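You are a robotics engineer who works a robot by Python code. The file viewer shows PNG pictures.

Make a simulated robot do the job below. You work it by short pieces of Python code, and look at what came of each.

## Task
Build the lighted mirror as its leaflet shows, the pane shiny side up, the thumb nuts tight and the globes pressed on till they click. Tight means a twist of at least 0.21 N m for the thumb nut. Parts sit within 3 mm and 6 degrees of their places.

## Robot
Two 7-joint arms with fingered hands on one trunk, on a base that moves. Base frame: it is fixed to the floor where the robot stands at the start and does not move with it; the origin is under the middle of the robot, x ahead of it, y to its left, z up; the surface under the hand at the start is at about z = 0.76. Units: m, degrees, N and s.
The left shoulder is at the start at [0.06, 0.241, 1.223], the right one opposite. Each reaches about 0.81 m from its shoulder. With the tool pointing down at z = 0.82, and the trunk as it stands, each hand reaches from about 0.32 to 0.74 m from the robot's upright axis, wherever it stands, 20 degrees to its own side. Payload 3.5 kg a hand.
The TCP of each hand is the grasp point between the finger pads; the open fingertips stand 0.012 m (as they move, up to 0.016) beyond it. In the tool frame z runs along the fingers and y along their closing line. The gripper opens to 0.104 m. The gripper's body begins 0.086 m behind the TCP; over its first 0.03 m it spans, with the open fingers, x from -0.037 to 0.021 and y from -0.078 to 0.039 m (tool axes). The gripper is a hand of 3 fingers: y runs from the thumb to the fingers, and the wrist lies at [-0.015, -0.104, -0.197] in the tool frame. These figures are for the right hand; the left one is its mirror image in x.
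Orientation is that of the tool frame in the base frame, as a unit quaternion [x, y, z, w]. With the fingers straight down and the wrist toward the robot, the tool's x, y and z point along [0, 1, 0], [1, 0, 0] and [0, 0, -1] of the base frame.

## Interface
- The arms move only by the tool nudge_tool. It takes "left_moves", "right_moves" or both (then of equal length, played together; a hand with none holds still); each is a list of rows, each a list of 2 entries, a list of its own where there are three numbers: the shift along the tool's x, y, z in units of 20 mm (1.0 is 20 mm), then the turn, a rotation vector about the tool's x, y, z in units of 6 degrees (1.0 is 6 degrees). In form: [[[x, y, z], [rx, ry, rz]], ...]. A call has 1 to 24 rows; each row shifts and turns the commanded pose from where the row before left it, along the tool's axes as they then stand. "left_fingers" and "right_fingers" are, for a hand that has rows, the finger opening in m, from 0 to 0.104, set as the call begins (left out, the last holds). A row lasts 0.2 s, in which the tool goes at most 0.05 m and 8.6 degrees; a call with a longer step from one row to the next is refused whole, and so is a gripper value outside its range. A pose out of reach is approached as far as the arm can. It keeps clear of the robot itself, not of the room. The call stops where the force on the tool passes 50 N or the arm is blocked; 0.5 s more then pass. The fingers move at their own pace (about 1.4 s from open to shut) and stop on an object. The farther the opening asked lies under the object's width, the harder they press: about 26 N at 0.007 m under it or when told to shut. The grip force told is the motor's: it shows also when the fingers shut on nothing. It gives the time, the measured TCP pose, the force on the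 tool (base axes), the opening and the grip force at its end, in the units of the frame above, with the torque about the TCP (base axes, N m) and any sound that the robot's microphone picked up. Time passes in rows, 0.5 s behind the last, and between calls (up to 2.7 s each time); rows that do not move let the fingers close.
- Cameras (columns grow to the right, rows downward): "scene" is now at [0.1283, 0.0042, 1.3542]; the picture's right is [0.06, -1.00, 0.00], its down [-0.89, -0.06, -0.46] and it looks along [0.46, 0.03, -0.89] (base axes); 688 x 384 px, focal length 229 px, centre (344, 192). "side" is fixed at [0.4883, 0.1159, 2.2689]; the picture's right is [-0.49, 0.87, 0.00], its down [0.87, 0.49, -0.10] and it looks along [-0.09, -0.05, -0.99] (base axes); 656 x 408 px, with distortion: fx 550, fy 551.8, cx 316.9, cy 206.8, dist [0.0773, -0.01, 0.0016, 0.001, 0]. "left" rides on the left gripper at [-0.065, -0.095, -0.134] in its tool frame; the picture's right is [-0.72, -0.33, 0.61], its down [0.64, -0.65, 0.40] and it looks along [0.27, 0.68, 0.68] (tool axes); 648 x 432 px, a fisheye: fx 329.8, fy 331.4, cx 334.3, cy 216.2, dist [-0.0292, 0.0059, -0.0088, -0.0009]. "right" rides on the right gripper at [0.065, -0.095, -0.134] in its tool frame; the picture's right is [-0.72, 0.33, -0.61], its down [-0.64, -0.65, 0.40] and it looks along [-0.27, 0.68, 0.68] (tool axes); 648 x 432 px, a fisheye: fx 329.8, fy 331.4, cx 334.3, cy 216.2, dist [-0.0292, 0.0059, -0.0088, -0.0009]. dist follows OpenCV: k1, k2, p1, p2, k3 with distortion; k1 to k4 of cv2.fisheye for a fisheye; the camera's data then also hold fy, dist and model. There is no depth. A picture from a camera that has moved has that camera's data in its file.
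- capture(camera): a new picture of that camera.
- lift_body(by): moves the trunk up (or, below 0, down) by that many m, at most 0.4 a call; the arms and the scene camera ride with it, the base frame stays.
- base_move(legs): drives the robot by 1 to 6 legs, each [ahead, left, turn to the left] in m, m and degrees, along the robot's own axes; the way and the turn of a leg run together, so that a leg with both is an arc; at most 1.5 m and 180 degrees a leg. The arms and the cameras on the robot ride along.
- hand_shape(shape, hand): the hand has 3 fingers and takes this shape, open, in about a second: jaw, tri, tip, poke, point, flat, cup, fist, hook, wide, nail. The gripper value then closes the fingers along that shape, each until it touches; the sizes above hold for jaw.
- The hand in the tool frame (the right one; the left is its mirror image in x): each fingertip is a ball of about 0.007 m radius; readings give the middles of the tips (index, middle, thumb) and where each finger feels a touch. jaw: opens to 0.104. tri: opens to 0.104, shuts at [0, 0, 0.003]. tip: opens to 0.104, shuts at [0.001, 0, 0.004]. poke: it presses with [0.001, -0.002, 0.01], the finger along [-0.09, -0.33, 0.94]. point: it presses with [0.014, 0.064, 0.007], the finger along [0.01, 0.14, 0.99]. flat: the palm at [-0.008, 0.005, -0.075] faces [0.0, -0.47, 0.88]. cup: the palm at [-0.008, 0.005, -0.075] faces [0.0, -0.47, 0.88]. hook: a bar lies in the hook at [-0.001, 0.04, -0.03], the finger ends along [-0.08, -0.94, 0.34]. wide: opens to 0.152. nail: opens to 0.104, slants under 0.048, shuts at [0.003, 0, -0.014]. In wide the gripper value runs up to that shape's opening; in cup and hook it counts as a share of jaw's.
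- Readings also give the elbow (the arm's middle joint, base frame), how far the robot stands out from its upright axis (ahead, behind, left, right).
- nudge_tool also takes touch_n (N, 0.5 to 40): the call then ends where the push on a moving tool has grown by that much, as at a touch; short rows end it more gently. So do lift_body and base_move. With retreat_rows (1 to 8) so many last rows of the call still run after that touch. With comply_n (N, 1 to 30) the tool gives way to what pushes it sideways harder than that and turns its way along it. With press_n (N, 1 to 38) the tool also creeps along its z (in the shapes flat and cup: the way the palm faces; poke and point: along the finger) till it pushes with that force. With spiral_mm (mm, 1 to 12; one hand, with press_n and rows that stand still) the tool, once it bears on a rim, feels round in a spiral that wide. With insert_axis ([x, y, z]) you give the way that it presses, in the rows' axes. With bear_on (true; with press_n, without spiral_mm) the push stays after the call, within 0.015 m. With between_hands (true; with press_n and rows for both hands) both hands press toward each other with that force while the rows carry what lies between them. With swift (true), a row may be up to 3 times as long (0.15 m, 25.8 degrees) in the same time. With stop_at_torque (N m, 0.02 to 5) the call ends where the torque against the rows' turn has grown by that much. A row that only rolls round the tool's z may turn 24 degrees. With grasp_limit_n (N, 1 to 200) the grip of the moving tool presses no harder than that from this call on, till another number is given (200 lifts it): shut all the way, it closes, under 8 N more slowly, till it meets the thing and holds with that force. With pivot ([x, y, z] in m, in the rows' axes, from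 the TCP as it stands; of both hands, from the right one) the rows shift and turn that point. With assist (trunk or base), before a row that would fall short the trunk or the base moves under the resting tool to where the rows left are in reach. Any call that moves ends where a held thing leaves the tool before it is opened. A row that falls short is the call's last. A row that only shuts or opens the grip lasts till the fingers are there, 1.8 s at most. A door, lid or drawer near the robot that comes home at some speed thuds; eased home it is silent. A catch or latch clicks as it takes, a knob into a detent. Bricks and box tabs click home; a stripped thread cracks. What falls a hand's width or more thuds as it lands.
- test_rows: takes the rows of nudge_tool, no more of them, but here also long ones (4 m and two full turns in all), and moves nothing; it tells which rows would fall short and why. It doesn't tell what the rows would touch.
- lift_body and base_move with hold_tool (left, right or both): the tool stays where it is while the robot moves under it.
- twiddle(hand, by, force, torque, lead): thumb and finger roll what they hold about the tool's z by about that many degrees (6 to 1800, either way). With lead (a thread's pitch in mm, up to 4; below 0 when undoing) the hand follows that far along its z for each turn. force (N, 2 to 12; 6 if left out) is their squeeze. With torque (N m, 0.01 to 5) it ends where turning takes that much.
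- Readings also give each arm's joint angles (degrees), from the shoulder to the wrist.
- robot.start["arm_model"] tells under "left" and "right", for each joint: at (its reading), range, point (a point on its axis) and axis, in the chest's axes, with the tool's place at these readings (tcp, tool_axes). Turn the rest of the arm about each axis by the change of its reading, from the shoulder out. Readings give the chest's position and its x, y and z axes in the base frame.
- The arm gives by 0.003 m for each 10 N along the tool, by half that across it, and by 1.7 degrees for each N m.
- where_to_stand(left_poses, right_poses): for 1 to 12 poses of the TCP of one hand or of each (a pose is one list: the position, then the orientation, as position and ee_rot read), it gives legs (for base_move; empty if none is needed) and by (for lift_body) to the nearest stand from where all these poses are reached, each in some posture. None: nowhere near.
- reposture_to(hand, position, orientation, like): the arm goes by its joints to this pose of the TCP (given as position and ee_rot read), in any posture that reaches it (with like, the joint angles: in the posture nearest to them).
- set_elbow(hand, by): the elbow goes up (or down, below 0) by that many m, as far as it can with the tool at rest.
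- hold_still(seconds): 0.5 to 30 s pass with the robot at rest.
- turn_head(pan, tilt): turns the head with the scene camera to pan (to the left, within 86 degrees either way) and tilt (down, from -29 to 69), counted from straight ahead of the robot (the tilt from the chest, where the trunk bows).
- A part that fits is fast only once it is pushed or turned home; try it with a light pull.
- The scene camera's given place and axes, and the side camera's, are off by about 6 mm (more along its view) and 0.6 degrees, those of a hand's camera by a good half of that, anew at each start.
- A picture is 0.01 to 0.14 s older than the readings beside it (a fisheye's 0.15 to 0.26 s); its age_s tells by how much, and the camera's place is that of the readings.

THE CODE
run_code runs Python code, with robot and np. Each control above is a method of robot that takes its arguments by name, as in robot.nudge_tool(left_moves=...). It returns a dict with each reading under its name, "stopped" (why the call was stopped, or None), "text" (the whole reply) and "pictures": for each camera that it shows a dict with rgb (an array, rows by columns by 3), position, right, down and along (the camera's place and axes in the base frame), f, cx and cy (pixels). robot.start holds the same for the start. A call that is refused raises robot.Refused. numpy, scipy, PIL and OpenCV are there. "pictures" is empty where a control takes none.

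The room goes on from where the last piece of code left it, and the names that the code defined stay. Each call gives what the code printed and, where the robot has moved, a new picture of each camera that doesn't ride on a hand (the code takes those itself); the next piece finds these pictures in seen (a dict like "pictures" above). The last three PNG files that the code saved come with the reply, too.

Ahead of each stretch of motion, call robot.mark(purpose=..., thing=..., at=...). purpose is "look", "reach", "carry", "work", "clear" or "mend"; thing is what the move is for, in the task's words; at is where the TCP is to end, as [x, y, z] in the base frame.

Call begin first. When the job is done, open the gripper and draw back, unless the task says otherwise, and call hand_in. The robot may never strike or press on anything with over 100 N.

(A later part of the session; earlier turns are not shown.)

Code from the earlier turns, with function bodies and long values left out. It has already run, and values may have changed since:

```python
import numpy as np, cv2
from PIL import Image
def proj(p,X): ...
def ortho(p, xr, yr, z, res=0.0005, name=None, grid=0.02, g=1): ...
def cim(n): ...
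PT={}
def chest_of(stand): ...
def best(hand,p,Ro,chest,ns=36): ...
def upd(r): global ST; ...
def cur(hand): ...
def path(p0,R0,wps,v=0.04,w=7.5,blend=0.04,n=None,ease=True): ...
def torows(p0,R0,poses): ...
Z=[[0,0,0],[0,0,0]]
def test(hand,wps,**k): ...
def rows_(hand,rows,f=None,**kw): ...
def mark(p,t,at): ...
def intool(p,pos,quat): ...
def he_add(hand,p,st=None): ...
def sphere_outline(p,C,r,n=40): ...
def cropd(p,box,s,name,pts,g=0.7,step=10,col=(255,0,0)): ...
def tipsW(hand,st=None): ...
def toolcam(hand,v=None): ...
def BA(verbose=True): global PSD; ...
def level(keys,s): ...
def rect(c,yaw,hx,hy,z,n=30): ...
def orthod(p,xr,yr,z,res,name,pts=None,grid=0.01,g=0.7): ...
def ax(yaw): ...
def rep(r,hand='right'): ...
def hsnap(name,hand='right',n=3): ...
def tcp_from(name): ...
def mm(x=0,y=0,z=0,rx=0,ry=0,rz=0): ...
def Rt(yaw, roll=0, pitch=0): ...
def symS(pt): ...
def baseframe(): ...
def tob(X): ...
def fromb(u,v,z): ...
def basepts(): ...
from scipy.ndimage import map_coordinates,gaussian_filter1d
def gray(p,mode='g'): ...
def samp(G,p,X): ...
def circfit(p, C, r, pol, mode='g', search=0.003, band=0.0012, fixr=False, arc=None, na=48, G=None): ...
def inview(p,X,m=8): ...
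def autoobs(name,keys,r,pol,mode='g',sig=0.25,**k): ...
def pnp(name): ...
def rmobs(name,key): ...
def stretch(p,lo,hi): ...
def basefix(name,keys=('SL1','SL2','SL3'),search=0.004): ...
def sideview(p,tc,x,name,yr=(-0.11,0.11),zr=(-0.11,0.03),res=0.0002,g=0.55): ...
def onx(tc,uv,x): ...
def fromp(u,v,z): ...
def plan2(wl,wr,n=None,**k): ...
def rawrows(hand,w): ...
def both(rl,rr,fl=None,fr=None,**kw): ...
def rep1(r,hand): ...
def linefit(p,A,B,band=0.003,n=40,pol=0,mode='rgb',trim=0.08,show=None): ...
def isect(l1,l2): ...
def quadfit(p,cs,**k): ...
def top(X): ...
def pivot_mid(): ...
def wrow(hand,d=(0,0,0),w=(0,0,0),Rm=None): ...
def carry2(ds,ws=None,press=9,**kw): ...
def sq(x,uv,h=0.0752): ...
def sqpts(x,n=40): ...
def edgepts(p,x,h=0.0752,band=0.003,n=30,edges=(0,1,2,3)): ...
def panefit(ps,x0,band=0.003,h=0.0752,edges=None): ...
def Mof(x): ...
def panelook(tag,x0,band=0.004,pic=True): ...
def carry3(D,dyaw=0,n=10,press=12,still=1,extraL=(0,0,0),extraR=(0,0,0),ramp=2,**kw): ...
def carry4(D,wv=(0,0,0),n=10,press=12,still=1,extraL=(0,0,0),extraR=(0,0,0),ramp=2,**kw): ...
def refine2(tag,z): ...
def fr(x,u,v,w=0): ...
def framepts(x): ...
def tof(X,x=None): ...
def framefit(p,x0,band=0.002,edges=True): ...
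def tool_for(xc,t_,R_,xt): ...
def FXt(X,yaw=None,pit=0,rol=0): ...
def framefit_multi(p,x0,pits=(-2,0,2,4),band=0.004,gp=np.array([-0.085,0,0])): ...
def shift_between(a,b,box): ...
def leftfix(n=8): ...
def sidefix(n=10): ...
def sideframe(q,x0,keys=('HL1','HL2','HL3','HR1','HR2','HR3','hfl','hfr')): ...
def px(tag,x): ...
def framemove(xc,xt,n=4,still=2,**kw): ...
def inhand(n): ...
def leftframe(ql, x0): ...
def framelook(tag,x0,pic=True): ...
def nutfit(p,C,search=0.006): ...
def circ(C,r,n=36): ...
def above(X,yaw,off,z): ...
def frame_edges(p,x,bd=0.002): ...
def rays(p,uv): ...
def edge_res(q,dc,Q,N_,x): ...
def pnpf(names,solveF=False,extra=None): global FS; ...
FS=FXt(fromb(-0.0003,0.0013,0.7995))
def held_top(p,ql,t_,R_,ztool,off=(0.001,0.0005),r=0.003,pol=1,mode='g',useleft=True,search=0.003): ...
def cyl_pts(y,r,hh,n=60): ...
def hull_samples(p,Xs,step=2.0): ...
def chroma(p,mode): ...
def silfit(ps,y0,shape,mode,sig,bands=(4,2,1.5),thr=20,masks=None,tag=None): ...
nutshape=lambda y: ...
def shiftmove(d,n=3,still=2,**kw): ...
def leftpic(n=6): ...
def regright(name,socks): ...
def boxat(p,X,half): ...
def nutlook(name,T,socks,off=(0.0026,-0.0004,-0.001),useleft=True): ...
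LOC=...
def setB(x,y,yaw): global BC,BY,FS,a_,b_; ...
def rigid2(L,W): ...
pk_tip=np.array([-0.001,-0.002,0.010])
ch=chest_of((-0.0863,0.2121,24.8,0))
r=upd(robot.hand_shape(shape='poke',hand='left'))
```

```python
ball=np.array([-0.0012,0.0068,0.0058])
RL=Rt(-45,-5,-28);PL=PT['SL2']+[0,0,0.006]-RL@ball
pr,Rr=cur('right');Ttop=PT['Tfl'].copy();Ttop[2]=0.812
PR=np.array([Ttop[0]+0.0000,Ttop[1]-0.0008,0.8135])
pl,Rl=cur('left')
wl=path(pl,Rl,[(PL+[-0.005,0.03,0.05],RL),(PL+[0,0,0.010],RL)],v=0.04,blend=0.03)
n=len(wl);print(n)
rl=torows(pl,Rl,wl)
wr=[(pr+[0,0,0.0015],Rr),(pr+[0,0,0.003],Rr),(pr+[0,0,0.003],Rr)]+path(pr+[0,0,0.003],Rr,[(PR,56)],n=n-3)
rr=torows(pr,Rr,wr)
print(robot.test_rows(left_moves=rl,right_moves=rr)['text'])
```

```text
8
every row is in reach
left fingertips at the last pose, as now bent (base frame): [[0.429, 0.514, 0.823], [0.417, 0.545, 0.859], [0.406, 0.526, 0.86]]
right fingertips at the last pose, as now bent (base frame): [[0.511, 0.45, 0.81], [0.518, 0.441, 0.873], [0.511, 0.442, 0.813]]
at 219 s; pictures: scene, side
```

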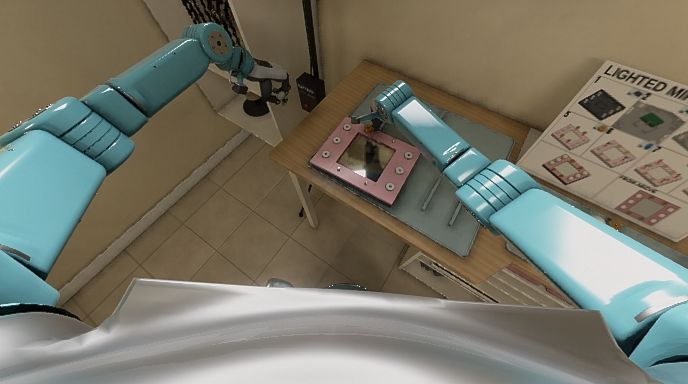

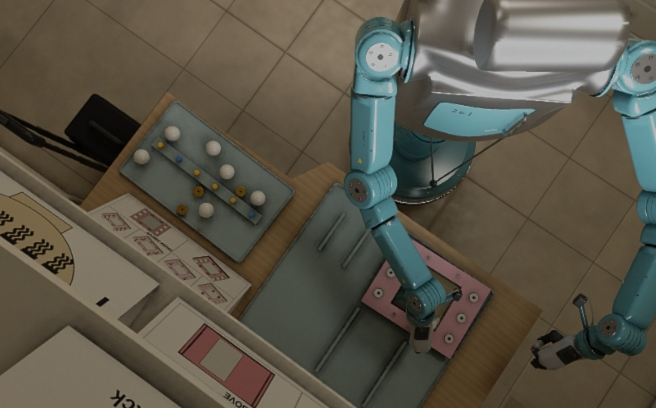

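```python
n=10
rl=torows(pl,Rl,path(pl,Rl,[(PL+[-0.005,0.03,0.05],RL),(PL+[0,0,0.010],RL)],v=0.04,blend=0.03,n=n))
wr=[(pr+[0,0,0.001*min(i+1,3)],Rr) for i in range(4)]+path(pr+[0,0,0.003],Rr,[(PR,56)],n=n-4)
rr=torows(pr,Rr,wr)
r=both(rl+[Z]*2,rr+[Z]*2,fr=0.040)
p=regright('m2',['SL3']);t_,R_=tcp_from('m2')
o=circfit(p,Ttop,0.0032,1,mode='y',search=0.002,band=0.001);print(o)
print('nut in tool',np.round(R_.T@(Ttop-t_)*1e3,1),np.round(R_.T@(o[0]-t_)*1e3,1))
cropd(p,(0,0,648,432),2,'a.png',proj(p,np.r_[circ(Ttop,0.013),circ(PT['SL2'],0.0118),tipsW('left')]))
q=hsnap('m2l','left');cropd(q,(0,0,648,432),2,'b.png',proj(q,np.r_[circ(Ttop,0.013),circ(PT['SL2'],0.0118),tipsW('left')]));
```

```text
left [0.4251 0.5204 0.8232] yaw -41.7 zax [ 0.282 -0.387 -0.878] F [0.7, 0.0, 0.8] M [0.01, 0.02, -0.03] w 0.0 tips [[-0.0019, -0.0001, 0.0026], [0.0082, -0.0049, -0.0476], [-0.0066, -0.0031, -0.0413]] q [53.1, 15.2, -44.6, 41.0, 110.4, -54.2, -83.9]
t 221.9 stop: None | right [0.5116 0.4478 0.8139] yaw 55.6 zax [ 0.003 -0.005 -1.   ] F [1.0, -0.8, -0.7] M [0.03, 0.02, -0.03] w 0.0394 gf 0.1
   tips [[0.0008, 0.0284, 0.0038], [-0.009, -0.0042, -0.0463], [0.001, -0.0281, 0.003]] q [59.1, 0.6, -47.8, 43.0, 37.3, -48.4, -1.7] chest [-0.0491, 0.2294, 1.2275]
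   > left_mean force: [-0.23, -0.29, 0.19]
   > right_mean force: [-0.04, 0.33, 0.19]
SL3 d [ 1.12 -0.14] r 3.63 res 0.06 ok 1.00
m2 corr [-0.8 -0.1  0.1] [ 0.09 -0.11  0.04] pts [ 0.2 -0. ] edges 29 0.27
(array([0.51306767, 0.44704703, 0.812     ]), np.float64(0.003090009338030856), 5.1865807205304666e-05, np.float64(1.0))
nut in tool [-0.8  1.6  1.2] [-1.2  1.5  1.2]
at 222 s; pictures: scene, side, a.png, b.png
```

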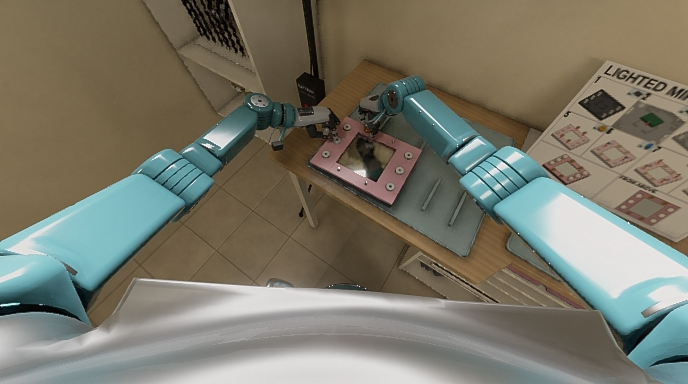

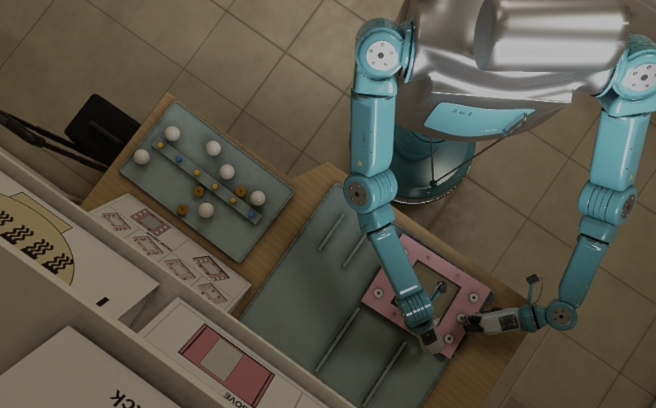

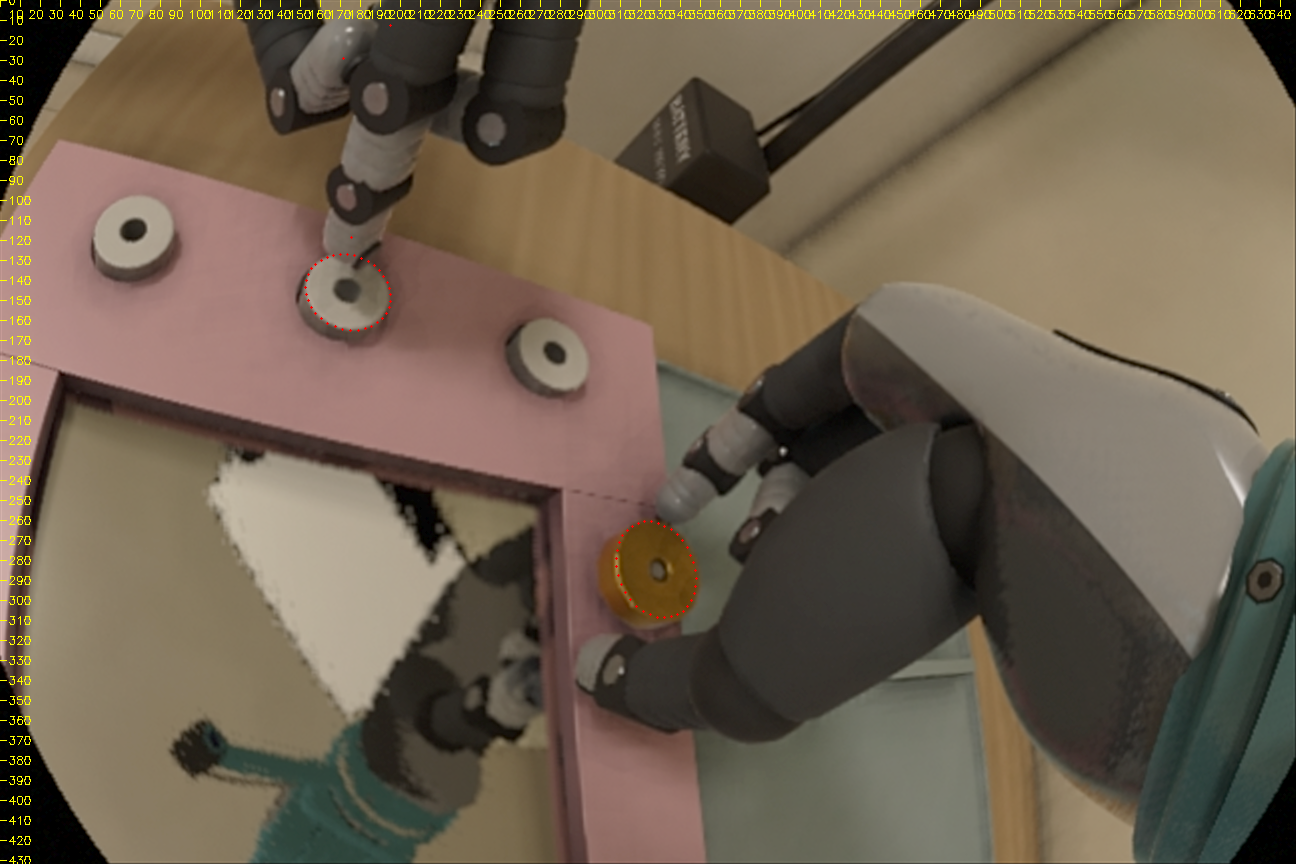

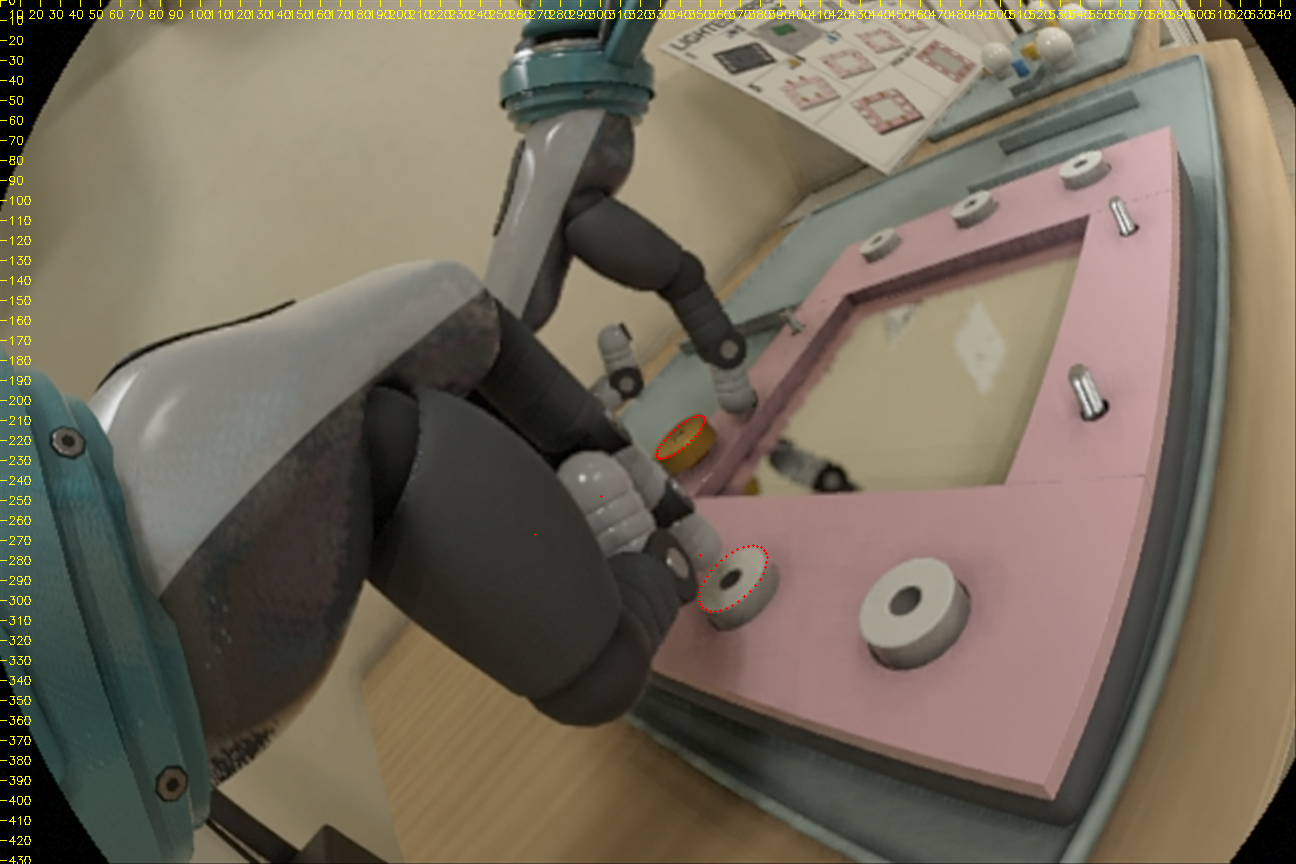

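```python
tp=tipsW('left')[0];d=PT['SL2']-tp;d[2]=0;print(tp,d)
mark('work','base of the mirror, held down by a socket',(cur('left')[0]+d+[0,0,-0.009]).tolist())
Rl=cur('left')[1]
r=upd(robot.nudge_tool(left_moves=[wrow('left',d*0.6),wrow('left',d*0.4)]+[Z]*8,press_n=14,bear_on=True,insert_axis=(Rl.T@np.array([0,0,-1.])).tolist()));rep(r,'left')
print(tipsW('left')[0])
```

```text
[0.42444117 0.5181016  0.82104054] [ 0.00420283 -0.00424532  0.        ]
t 224.4 stop: None | left [0.4305 0.5158 0.8135] yaw -42.1 zax [ 0.289 -0.392 -0.873] F [-3.1, -0.8, 12.8] M [-0.04, -0.08, 0.01] w 0.0 gf 0.1
   tips [[-0.0019, -0.0001, 0.0026], [0.0082, -0.0049, -0.0476], [-0.0066, -0.0031, -0.0413]] q [54.8, 10.9, -42.6, 31.6, 111.6, -56.1, -90.7] chest [-0.0501, 0.2287, 1.2275]
   > left_mean force: [-3.81, 0.01, 13.08]
   > left_still pressing with: 14
   > left_touch: [[0.0005, 0.002, 0.0106], -, -]
   > right_mean force: [0.0, -0.1, 0.0]
[0.4298525  0.51349475 0.81134441]
at 224 s; pictures: scene, side
```

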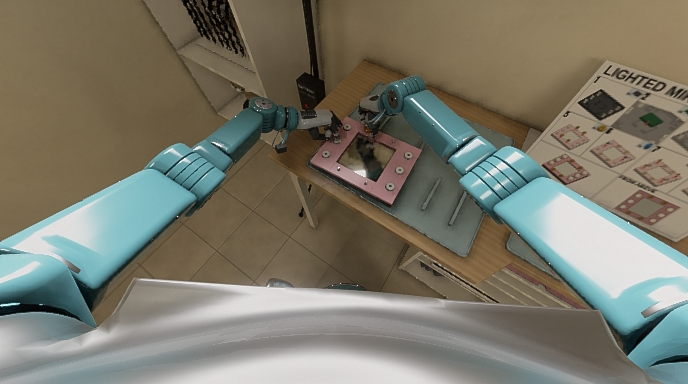

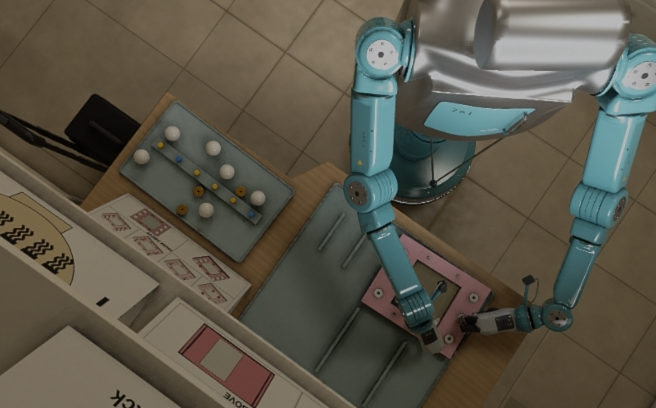

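```python
def nut_tool(name,Tt,socks,search=0.003):
    p=regright(name,socks);t_,R_=tcp_from(name)
    o=circfit(p,Tt,0.0032,1,mode='y',search=search,band=0.001)
    e=R_.T@(o[0]-t_);print('nut',np.round(o[0],4),'r %.2f'%(o[1]*1e3),'in tool',np.round(e*1e3,1));return e
e=nut_tool('m3',Ttop,['SL3','SL1'])
d=(e-np.array([0.0003,0,-0.0005]))*1e3;print(d)
mark('work','thumb nut 1',(cur('right')[0]+cur('right')[1]@d/1e3).tolist())
r=rows_('right',[mm(*(d/2),0,0,0)]*2+[Z]*2)
e=nut_tool('m4',Ttop,['SL3','SL1'])
```

```text
SL3 d [-0.4 -1.2] r 3.47 res 0.11 ok 1.00
SL1 d [ 1.09 -0.96] r 3.62 res 0.06 ok 1.00
m3 corr [ 0.7 -0.1 -1.3] [ 0.19 -0.08  0.04] pts [ 0.2  0.  -0.   0.2] edges 26 0.32
nut [0.5128 0.4474 0.812 ] r 3.03 in tool [-2.2  1.2  2.3]
[-2.46838629  1.20122467  2.77985346]
t 226.2 stop: None | right [0.5148 0.4485 0.8118] yaw 55.7 zax [ 0.005 -0.004 -1.   ] F [0.2, -0.1, 1.7] M [0.04, 0.01, -0.01] w 0.039 gf 0.1
   tips [[-0.0007, 0.0269, 0.0037], [-0.009, -0.0042, -0.0463], [0.001, -0.0281, 0.003]] q [59.8, -0.4, -47.5, 39.9, 38.2, -47.0, -3.4] chest [-0.0504, 0.2287, 1.2276]
   > left_mean force: [-4.19, -0.22, 14.33]
   > left_still pressing with: 14
   > left_touch: [[0.0004, 0.0013, 0.0089], -, -]
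   > right_mean force: [0.11, -0.1, 0.44]
   > right_touch: [[0.0034, 0.0287, 0.0123], -, -]
SL3 d [ 2.31 -1.35] r 3.52 res 0.12 ok 1.00
SL1 d [ 2.62 -1.31] r 3.64 res 0.06 ok 1.00
m4 corr [-1.2 -0.8 -0.8] [ 0.23 -0.27  0.11] pts [0.1 0.  0.  0.2] edges 29 0.37
nut [0.5129 0.4472 0.812 ] r 3.06 in tool [ 0.2 -1.3 -0.2]
at 226 s; pictures: scene, side
```

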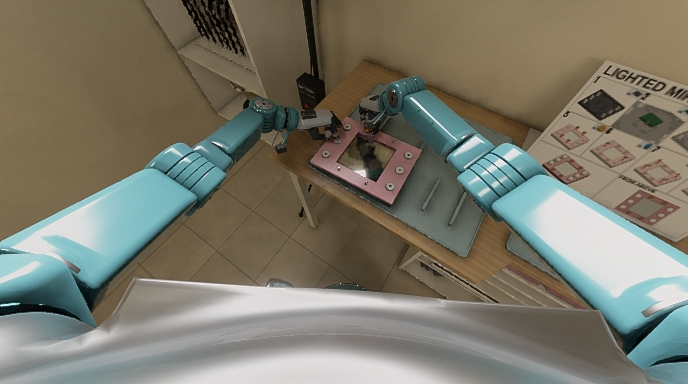

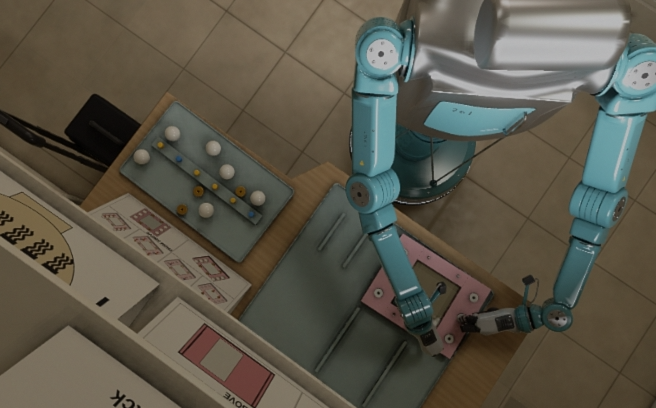

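```python
r=rows_('right',[mm(0,-0.9,-0.5,0,0,0)]+[Z]*4,f=0.0,grasp_limit_n=14)
r=rows_('right',[mm(0,0,0,0,0,1.5)]*7+[Z]*2,stop_at_torque=0.25)
p=hsnap('m5',n=5);cropd(p,boxat(p,Ttop,70),6,'a.png',proj(p,[Ttop]));
```

```text
t 227.7 stop: None | right [0.5135 0.4477 0.8128] yaw 55.7 zax [ 0.006 -0.002 -1.   ] F [1.5, 0.2, 0.0] M [0.01, -0.05, -0.03] w 0.0211 gf 14.1
   tips [[0.0005, 0.0166, 0.0039], [-0.0079, -0.0029, -0.052], [0.0003, -0.0191, 0.0034]] q [59.7, -0.2, -47.5, 40.3, 38.1, -47.1, -3.2] chest [-0.0501, 0.2289, 1.2275]
   > left_mean force: [-6.8, 0.07, 14.28]
   > left_still pressing with: 14
   > left_touch: [[0.0005, 0.0022, 0.0088], -, -]
   > right_mean force: [1.22, 0.68, 0.28]
   > right_touch: [[0.001, 0.0132, 0.0055], -, [-0.0001, -0.0143, 0.0025]]
t 230.1 stop: None | right [0.5131 0.4473 0.8128] yaw 45.4 zax [ 0.007  0.008 -1.   ] F [1.9, 3.6, 0.1] M [0.05, 0.02, 0.04] w 0.0202 gf 13.9
   tips [[0.0005, 0.0166, 0.0039], [-0.0082, -0.0022, -0.0586], [-0.0011, -0.0189, 0.002]] q [57.6, 0.0, -47.9, 45.2, 26.8, -49.4, 14.3] chest [-0.05, 0.2291, 1.2275]
   > left_mean force: [-5.63, 0.6, 13.81]
   > left_still pressing with: 14
   > left_touch: [[-0.0004, 0.002, 0.0089], -, -]
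   > right_mean force: [0.67, 2.57, 0.08]
   > right_touch: [[0.0012, 0.0136, 0.0034], -, [-0.0015, -0.0138, 0.0014]]
at 230 s; pictures: scene, side, a.png
```

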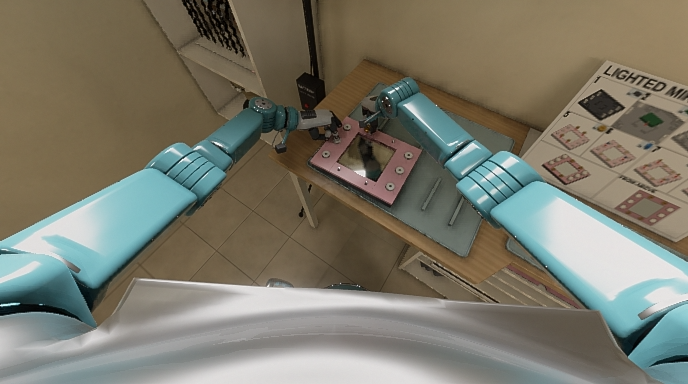

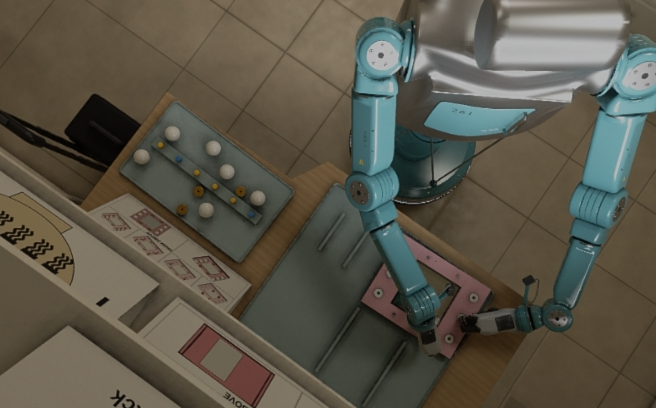

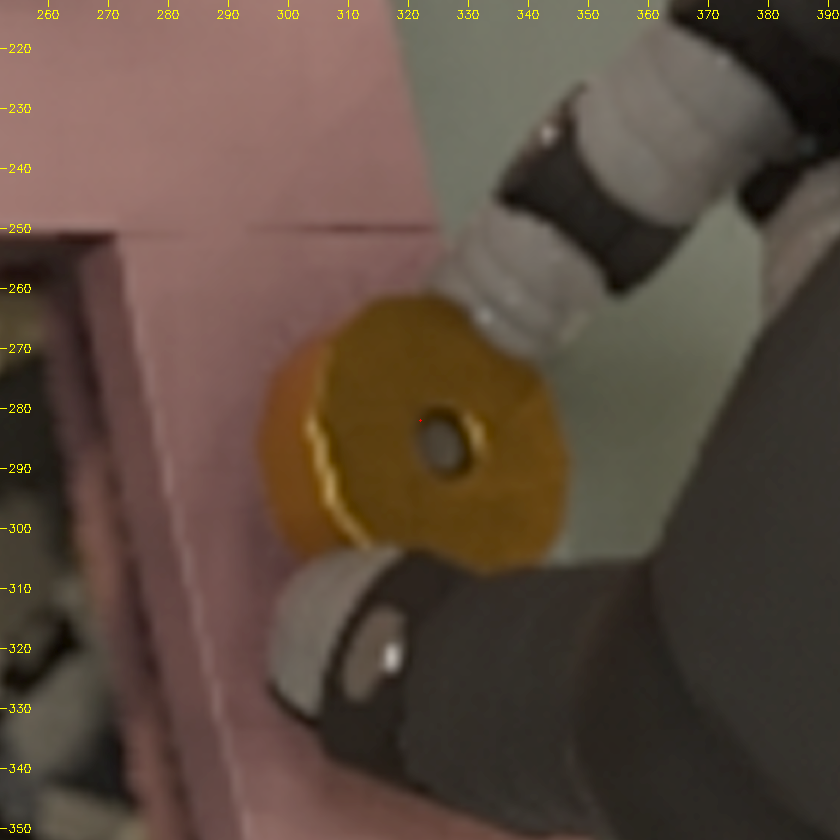

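```python
def nutphase(name,C,plot=None,nside=12):
    p=cim(name);o=circfit(p,C,0.0032,1,mode='y',search=0.003,band=0.001);C=o[0]
    t=np.radians(np.arange(0,360,2.));U=np.stack([np.cos(t),np.sin(t),0*t],1);rs=np.linspace(0.0115,0.015,71)
    G=chroma(p,'y');G2=gray(p,'g');X=C+rs[None,:,None]*U[:,None]
    pr_=samp(G,p,X);g=-gaussian_filter1d(pr_,4,axis=1,order=1,mode='nearest');k=g.argmax(1)
    pr2=samp(G2,p,X);g2=np.abs(gaussian_filter1d(pr2,4,axis=1,order=1,mode='nearest'));k2=g2.argmax(1)
    ok=(pr_[:,0]-pr_[:,-1]>15)&(k>5)&(k<65)
    rr=rs[k];res={}
    for n in (8,10,12,14,16):
        A=np.c_[np.ones_like(t),np.cos(t),np.sin(t),np.cos(2*t),np.sin(2*t),np.cos(n*t),np.sin(n*t)];w=ok*1.
        for j in range(5):
            s=np.linalg.lstsq(A*w[:,None],rr*w,rcond=None)[0];e=rr-A@s;w=ok/np.sqrt(1+(e/0.0001)**2)
        res[n]=(round(np.hypot(s[5],s[6])*1e3,3),round(np.degrees(np.arctan2(s[6],s[5]))/n,1))
    print(name,res,ok.sum());return C
ims=[]
for nm,C in [('n1g',np.array([0.5148,0.4336,0.8137])),('n1h',np.array([0.5146,0.4336,0.812])),('n1i',np.array([0.5146,0.4336,0.812])),('m1',Ttop),('m2',Ttop),('m4',Ttop),('m5',Ttop)]:
    C=nutphase(nm,C);ims.append(ortho(cim(nm),(C[0]-0.02,C[0]+0.02),(C[1]-0.02,C[1]+0.02),C[2],0.0001,None,1,0.6)[:400,:400])
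ims.append(ims[0]*0)
Image.fromarray(np.concatenate([np.concatenate(ims[:4],1),np.concatenate(ims[4:],1)],0)).save('a.png')
```

```text
n1g {8: (np.float64(0.056), np.float64(13.7)), 10: (np.float64(0.085), np.float64(12.0)), 12: (np.float64(0.114), np.float64(9.3)), 14: (np.float64(0.055), np.float64(-5.6)), 16: (np.float64(0.018), np.float64(10.0))} 178
n1h {8: (np.float64(0.047), np.float64(-8.7)), 10: (np.float64(0.039), np.float64(-16.3)), 12: (np.float64(0.157), np.float64(11.4)), 14: (np.float64(0.025), np.float64(-6.8)), 16: (np.float64(0.009), np.float64(10.0))} 173
n1i {8: (np.float64(0.088), np.float64(-21.7)), 10: (np.float64(0.114), np.float64(6.5)), 12: (np.float64(0.204), np.float64(-14.8)), 14: (np.float64(0.098), np.float64(12.0)), 16: (np.float64(0.035), np.float64(4.0))} 168
m1 {8: (np.float64(0.048), np.float64(15.9)), 10: (np.float64(0.12), np.float64(14.9)), 12: (np.float64(0.152), np.float64(-14.7)), 14: (np.float64(0.057), np.float64(-9.9)), 16: (np.float64(0.04), np.float64(0.0))} 180
m2 {8: (np.float64(0.023), np.float64(-1.6)), 10: (np.float64(0.048), np.float64(-0.3)), 12: (np.float64(0.152), np.float64(-14.9)), 14: (np.float64(0.07), np.float64(5.8)), 16: (np.float64(0.04), np.float64(-4.1))} 165
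m4 {8: (np.float64(0.039), np.float64(-16.2)), 10: (np.float64(0.033), np.float64(-11.0)), 12: (np.float64(0.177), np.float64(14.6)), 14: (np.float64(0.01), np.float64(-11.4)), 16: (np.float64(0.078), np.float64(-10.5))} 175
m5 {8: (np.float64(0.099), np.float64(-16.2)), 10: (np.float64(0.107), np.float64(-12.5)), 12: (np.float64(0.165), np.float64(12.8)), 14: (np.float64(0.064), np.float64(6.9)), 16: (np.float64(0.036), np.float64(6.7))} 154
at 230 s; pictures: a.png
```

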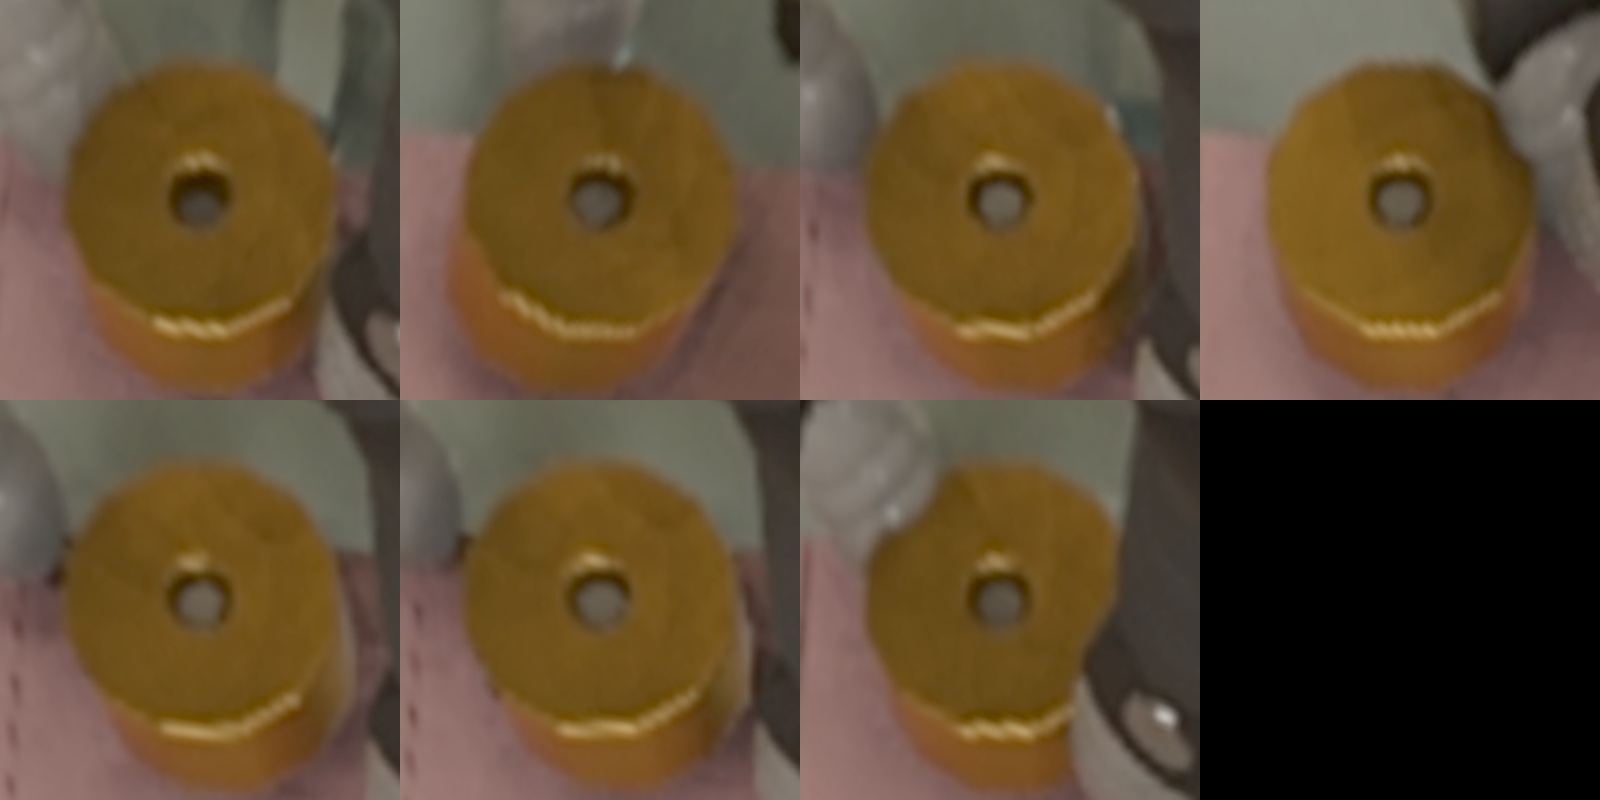

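```python
r=rows_('right',[mm(0,0,0,0,0,2)]*6+[Z]*2,stop_at_torque=0.22)
p=hsnap('m6',n=5);C=nutphase('m6',Ttop);cropd(p,boxat(p,C,70),6,'a.png',proj(p,[C]));print(proj(p,C))
```

```text
t 231.9 stop: None | right [0.5137 0.4475 0.8113] yaw 33.7 zax [ 0.007  0.005 -1.   ] F [2.3, 2.2, 0.2] M [0.03, -0.08, 0.11] w 0.0203 gf 13.3
   tips [[0.0005, 0.0166, 0.0039], [-0.0082, -0.0022, -0.0586], [-0.0014, -0.0182, 0.0024]] q [57.7, -1.3, -51.0, 46.0, 17.5, -53.0, 33.0] chest [-0.0506, 0.2284, 1.2269]
   > left_mean force: [-6.3, 1.16, 13.1]
   > left_still pressing with: 14
   > left_touch: [[-0.0001, 0.0025, 0.0082], -, -]
   > right_mean force: [2.23, 2.16, -0.68]
   > right_touch: [[0.0001, 0.0126, 0.0044], -, [-0.0011, -0.0131, 0.0021]]
m6 {8: (np.float64(0.097), np.float64(-19.2)), 10: (np.float64(0.055), np.float64(-16.0)), 12: (np.float64(0.179), np.float64(9.6)), 14: (np.float64(0.075), np.float64(6.0)), 16: (np.float64(0.085), np.float64(9.6))} 150
[326.36098026 286.14386887]
at 232 s; pictures: scene, side, a.png
```

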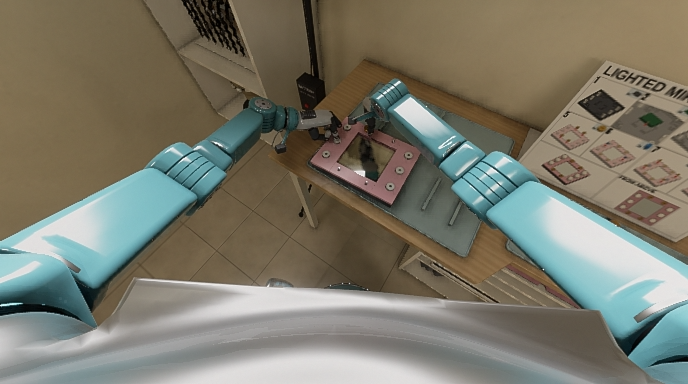

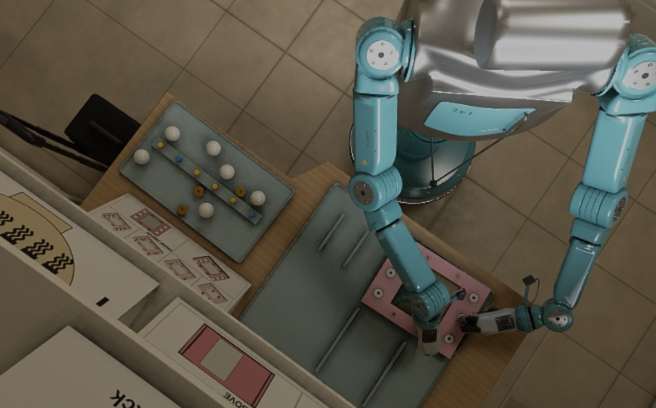

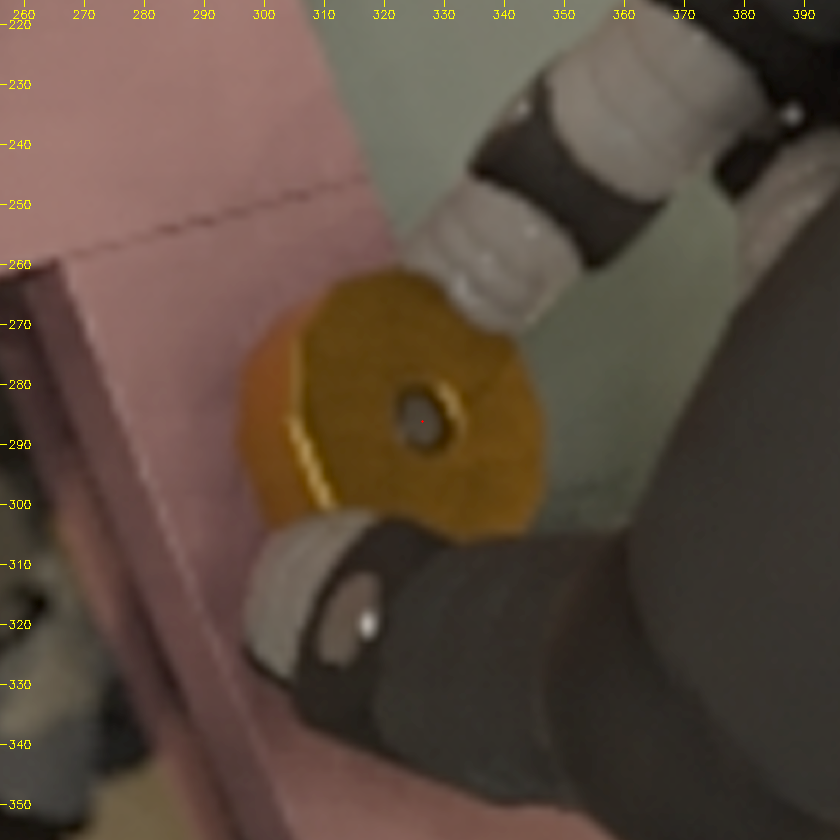

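```python
r=rows_('right',[Z]*3,f=0.0,grasp_limit_n=200)
p=hsnap('m7',n=5);C=nutphase('m7',Ttop);print(proj(p,C),'F tool',np.round(cur('right')[1].T@np.array(r['right_mean force']),1))
```

```text
t 232.8 stop: None | right [0.5136 0.4474 0.8112] yaw 33.8 zax [ 0.007  0.001 -1.   ] F [2.7, 1.2, 0.6] M [0.02, -0.01, 0.08] w 0.0182 gf 26.5
   tips [[0.0005, 0.0166, 0.0039], [-0.0082, -0.0022, -0.0586], [0.0007, -0.0178, 0.0018]] q [57.7, -1.3, -51.0, 46.0, 17.5, -53.1, 33.1] chest [-0.0505, 0.2283, 1.2269]
   > left_mean force: [-5.32, 1.15, 13.15]
   > left_still pressing with: 14
   > left_touch: [[0.0005, 0.0024, 0.0099], -, -]
   > right_mean force: [2.45, 1.48, -0.25]
   > right_touch: [[-0.0002, 0.0124, 0.0041], -, [-0.0006, -0.0126, 0.0023]]
m7 {8: (np.float64(0.061), np.float64(13.8)), 10: (np.float64(0.071), np.float64(12.5)), 12: (np.float64(0.168), np.float64(5.7)), 14: (np.float64(0.054), np.float64(-2.1)), 16: (np.float64(0.052), np.float64(4.2))} 137
[325.98571664 285.51914   ] F tool [-0.1  2.9  0.3]
at 233 s; pictures: scene, side
```

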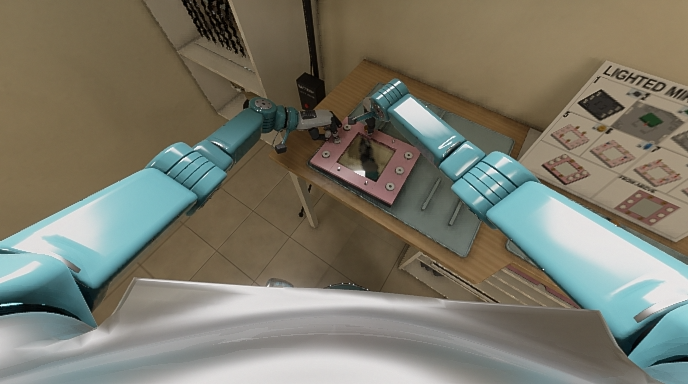

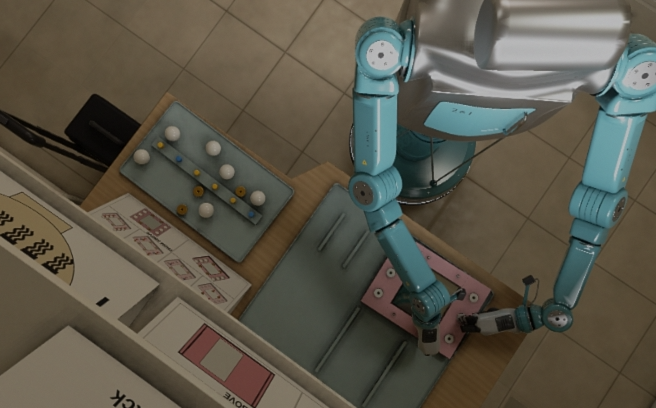

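```python
r=rows_('right',[mm(0,0,0,0,0,2.5)]*7+[Z]*1,stop_at_torque=0.2)
p=hsnap('m8',n=5);C=nutphase('m8',Ttop);print(proj(p,C),'F tool',np.round(cur('right')[1].T@np.array(r['right_force']),1));cropd(p,boxat(p,C,70),6,'a.png',proj(p,[C]));
```

```text
t 234.9 stop: None | right [0.514  0.4476 0.8111] yaw 16.3 zax [-0.002  0.001 -1.   ] F [0.0, 3.0, -1.1] M [0.01, 0.0, 0.14] w 0.0181 gf 26.7
   tips [[0.0002, 0.0159, 0.0039], [-0.0082, -0.0022, -0.0586], [-0.0009, -0.0177, 0.0021]] q [63.3, -3.7, -65.0, 40.8, 17.2, -58.5, 60.1] chest [-0.0508, 0.2283, 1.2265]
   > left_still pressing with: 14
   > left_touch: [[0.0025, 0.0034, 0.0104], -, -]
   > right_touch: [[-0.0001, 0.0132, 0.0039], -, [-0.002, -0.0124, 0.0028]]
m8 {8: (np.float64(0.166), np.float64(13.0)), 10: (np.float64(0.046), np.float64(-11.6)), 12: (np.float64(0.042), np.float64(-2.9)), 14: (np.float64(0.062), np.float64(-10.4)), 16: (np.float64(0.124), np.float64(-4.8))} 137
[326.35100785 286.42234016] F tool [2.9 0.8 1.1]
at 235 s; pictures: scene, side, a.png
```

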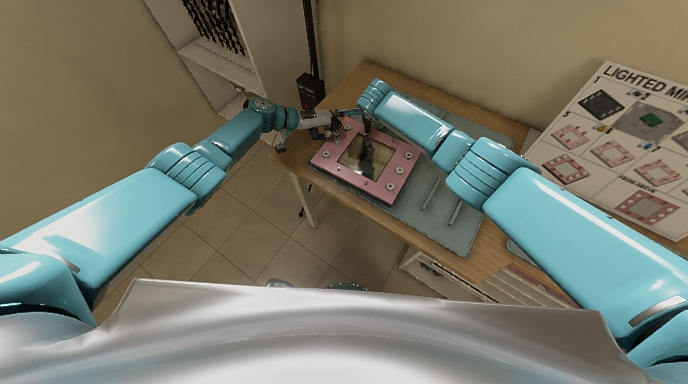

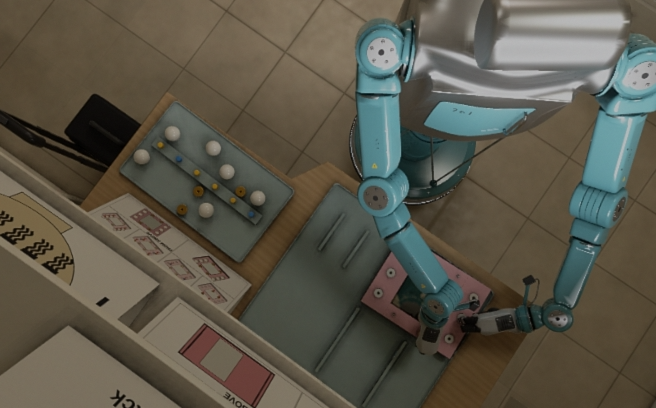

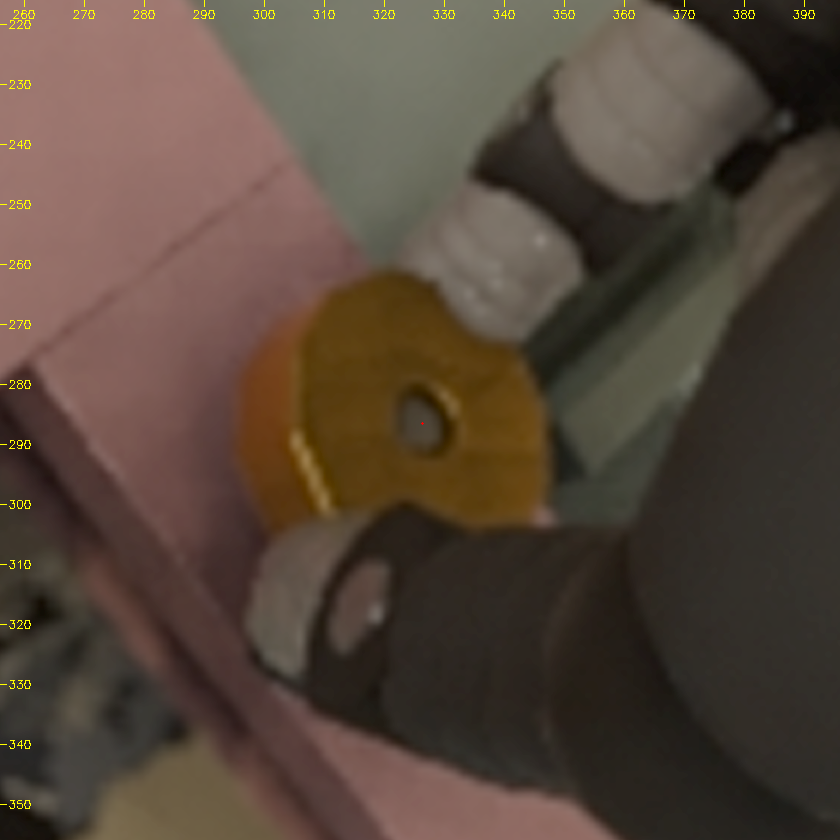

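```python
def backroll(deg,f=0.034,dz=0):
    n=int(np.ceil(deg/16));return rows_('right',[Z]+[mm(0,0,dz/n,0,0,-deg/n)]*n+[Z],f=f)
r=backroll(48,dz=-0.5)
p=hsnap('m9',n=5);C=nutphase('m9',Ttop);print(proj(p,C))
```

```text
t 237.2 stop: None | right [0.5184 0.4436 0.8107] yaw 63.3 zax [ 0.001 -0.006 -1.   ] F [9.1, -2.0, -0.7] M [-0.14, -0.07, -0.29] w 0.037 gf 9.1
   tips [[-0.0007, 0.0276, 0.0037], [-0.0089, -0.0044, -0.0468], [0.0003, -0.0266, 0.003]] q [67.9, 3.1, -70.2, 34.8, 66.7, -40.1, -12.6] chest [-0.0491, 0.2283, 1.226]
   > left_still pressing with: 14
   > left_touch: [[0.0008, 0.0025, 0.0102], -, -]
   > right_touch: [[0.0013, 0.0302, 0.0117], -, [0.0036, -0.0289, 0.0125]]
m9 {8: (np.float64(0.032), np.float64(-14.0)), 10: (np.float64(0.036), np.float64(-9.5)), 12: (np.float64(0.122), np.float64(-3.1)), 14: (np.float64(0.014), np.float64(-4.5)), 16: (np.float64(0.046), np.float64(-11.0))} 178
[319.63428868 275.48050314]
at 237 s; pictures: scene, side
```

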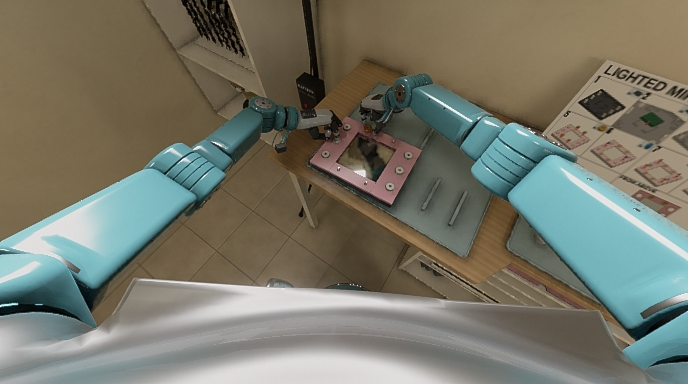

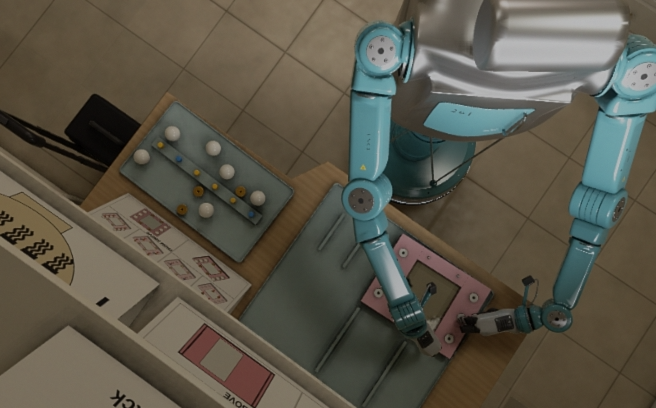

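```python
mark('mend','thumb nut 1',[0.514,0.447,0.8135])
r=rows_('right',[mm(0,0,-1.5,0,0,0),mm(0,0,-1.3,0,0,0),Z,Z])
def refitB(name,socks,extra={},search=0.008,apply=True,others=[]):
    p=hsnap(name,n=5);W=[];L=[]
    for k in socks:
        o=circfit(p,PT[k],0.0037,1,search=search)
        if o: W.append(o[0]);L.append(LOC[k]);print(k,np.round((o[0]-PT[k])*1e3,1),'r %.2f'%(o[1]*1e3))
    for k,z in extra.items():
        C=PT[k].copy();C[2]=z;o=circfit(p,C,0.0032,1,mode='y',search=search,band=0.001)
        if o: W.append(o[0]);L.append(LOC[k]);print(k,np.round((o[0]-C)*1e3,1),'r %.2f'%(o[1]*1e3))
    c,yw,e=rigid2(L,W);print(np.round(c,4),round(yw,2),e.tolist())
    if apply: setB(c[0],c[1],yw)
    return p
p=refitB('m10',['SL1','SL3'],{'Tfl':0.812})
cropd(p,(0,0,648,432),2,'a.png',proj(p,framepts(FS)));
sp=sidefix();orthod(sp,(0.26,0.6),(0.2,0.62),0.8,0.0005,'b.png',framepts(FS),grid=0.05);
```

```text
t 238.1 stop: stopped in row 2 (right hand): the held thing left the tool; the commanded pose is now the measured one | right [0.5194 0.4435 0.8113] yaw 63.2 zax [ 0.005 -0.003 -1.   ] F [0.1, -0.9, 0.4] M [-0.03, 0.0, 0.02] w 0.034 gf 0.1
   tips [[0.0006, 0.0245, 0.0037], [-0.0091, -0.0042, -0.0484], [0.0003, -0.0266, 0.003]] q [68.0, 3.0, -70.0, 34.6, 66.6, -40.1, -12.7] chest [-0.0494, 0.2289, 1.2264]
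   > left_still pressing with: 14
   > left_touch: [[0.0006, 0.0031, 0.0099], -, -]
   > stopped in row 2 (right hand): the held thing left the tool; the commanded pose is now the measured one
SL1 [ 3.3 -2.1  0. ] r 3.55
SL3 [ 2.  -2.3  0. ] r 3.50
Tfl [ 1.9 -1.8  0. ] r 3.01
[0.4253 0.405 ] -3.07 [[0.8, -0.2], [-0.4, -0.2], [-0.4, 0.4]]
at 238 s; pictures: scene, side, a.png, b.png
```

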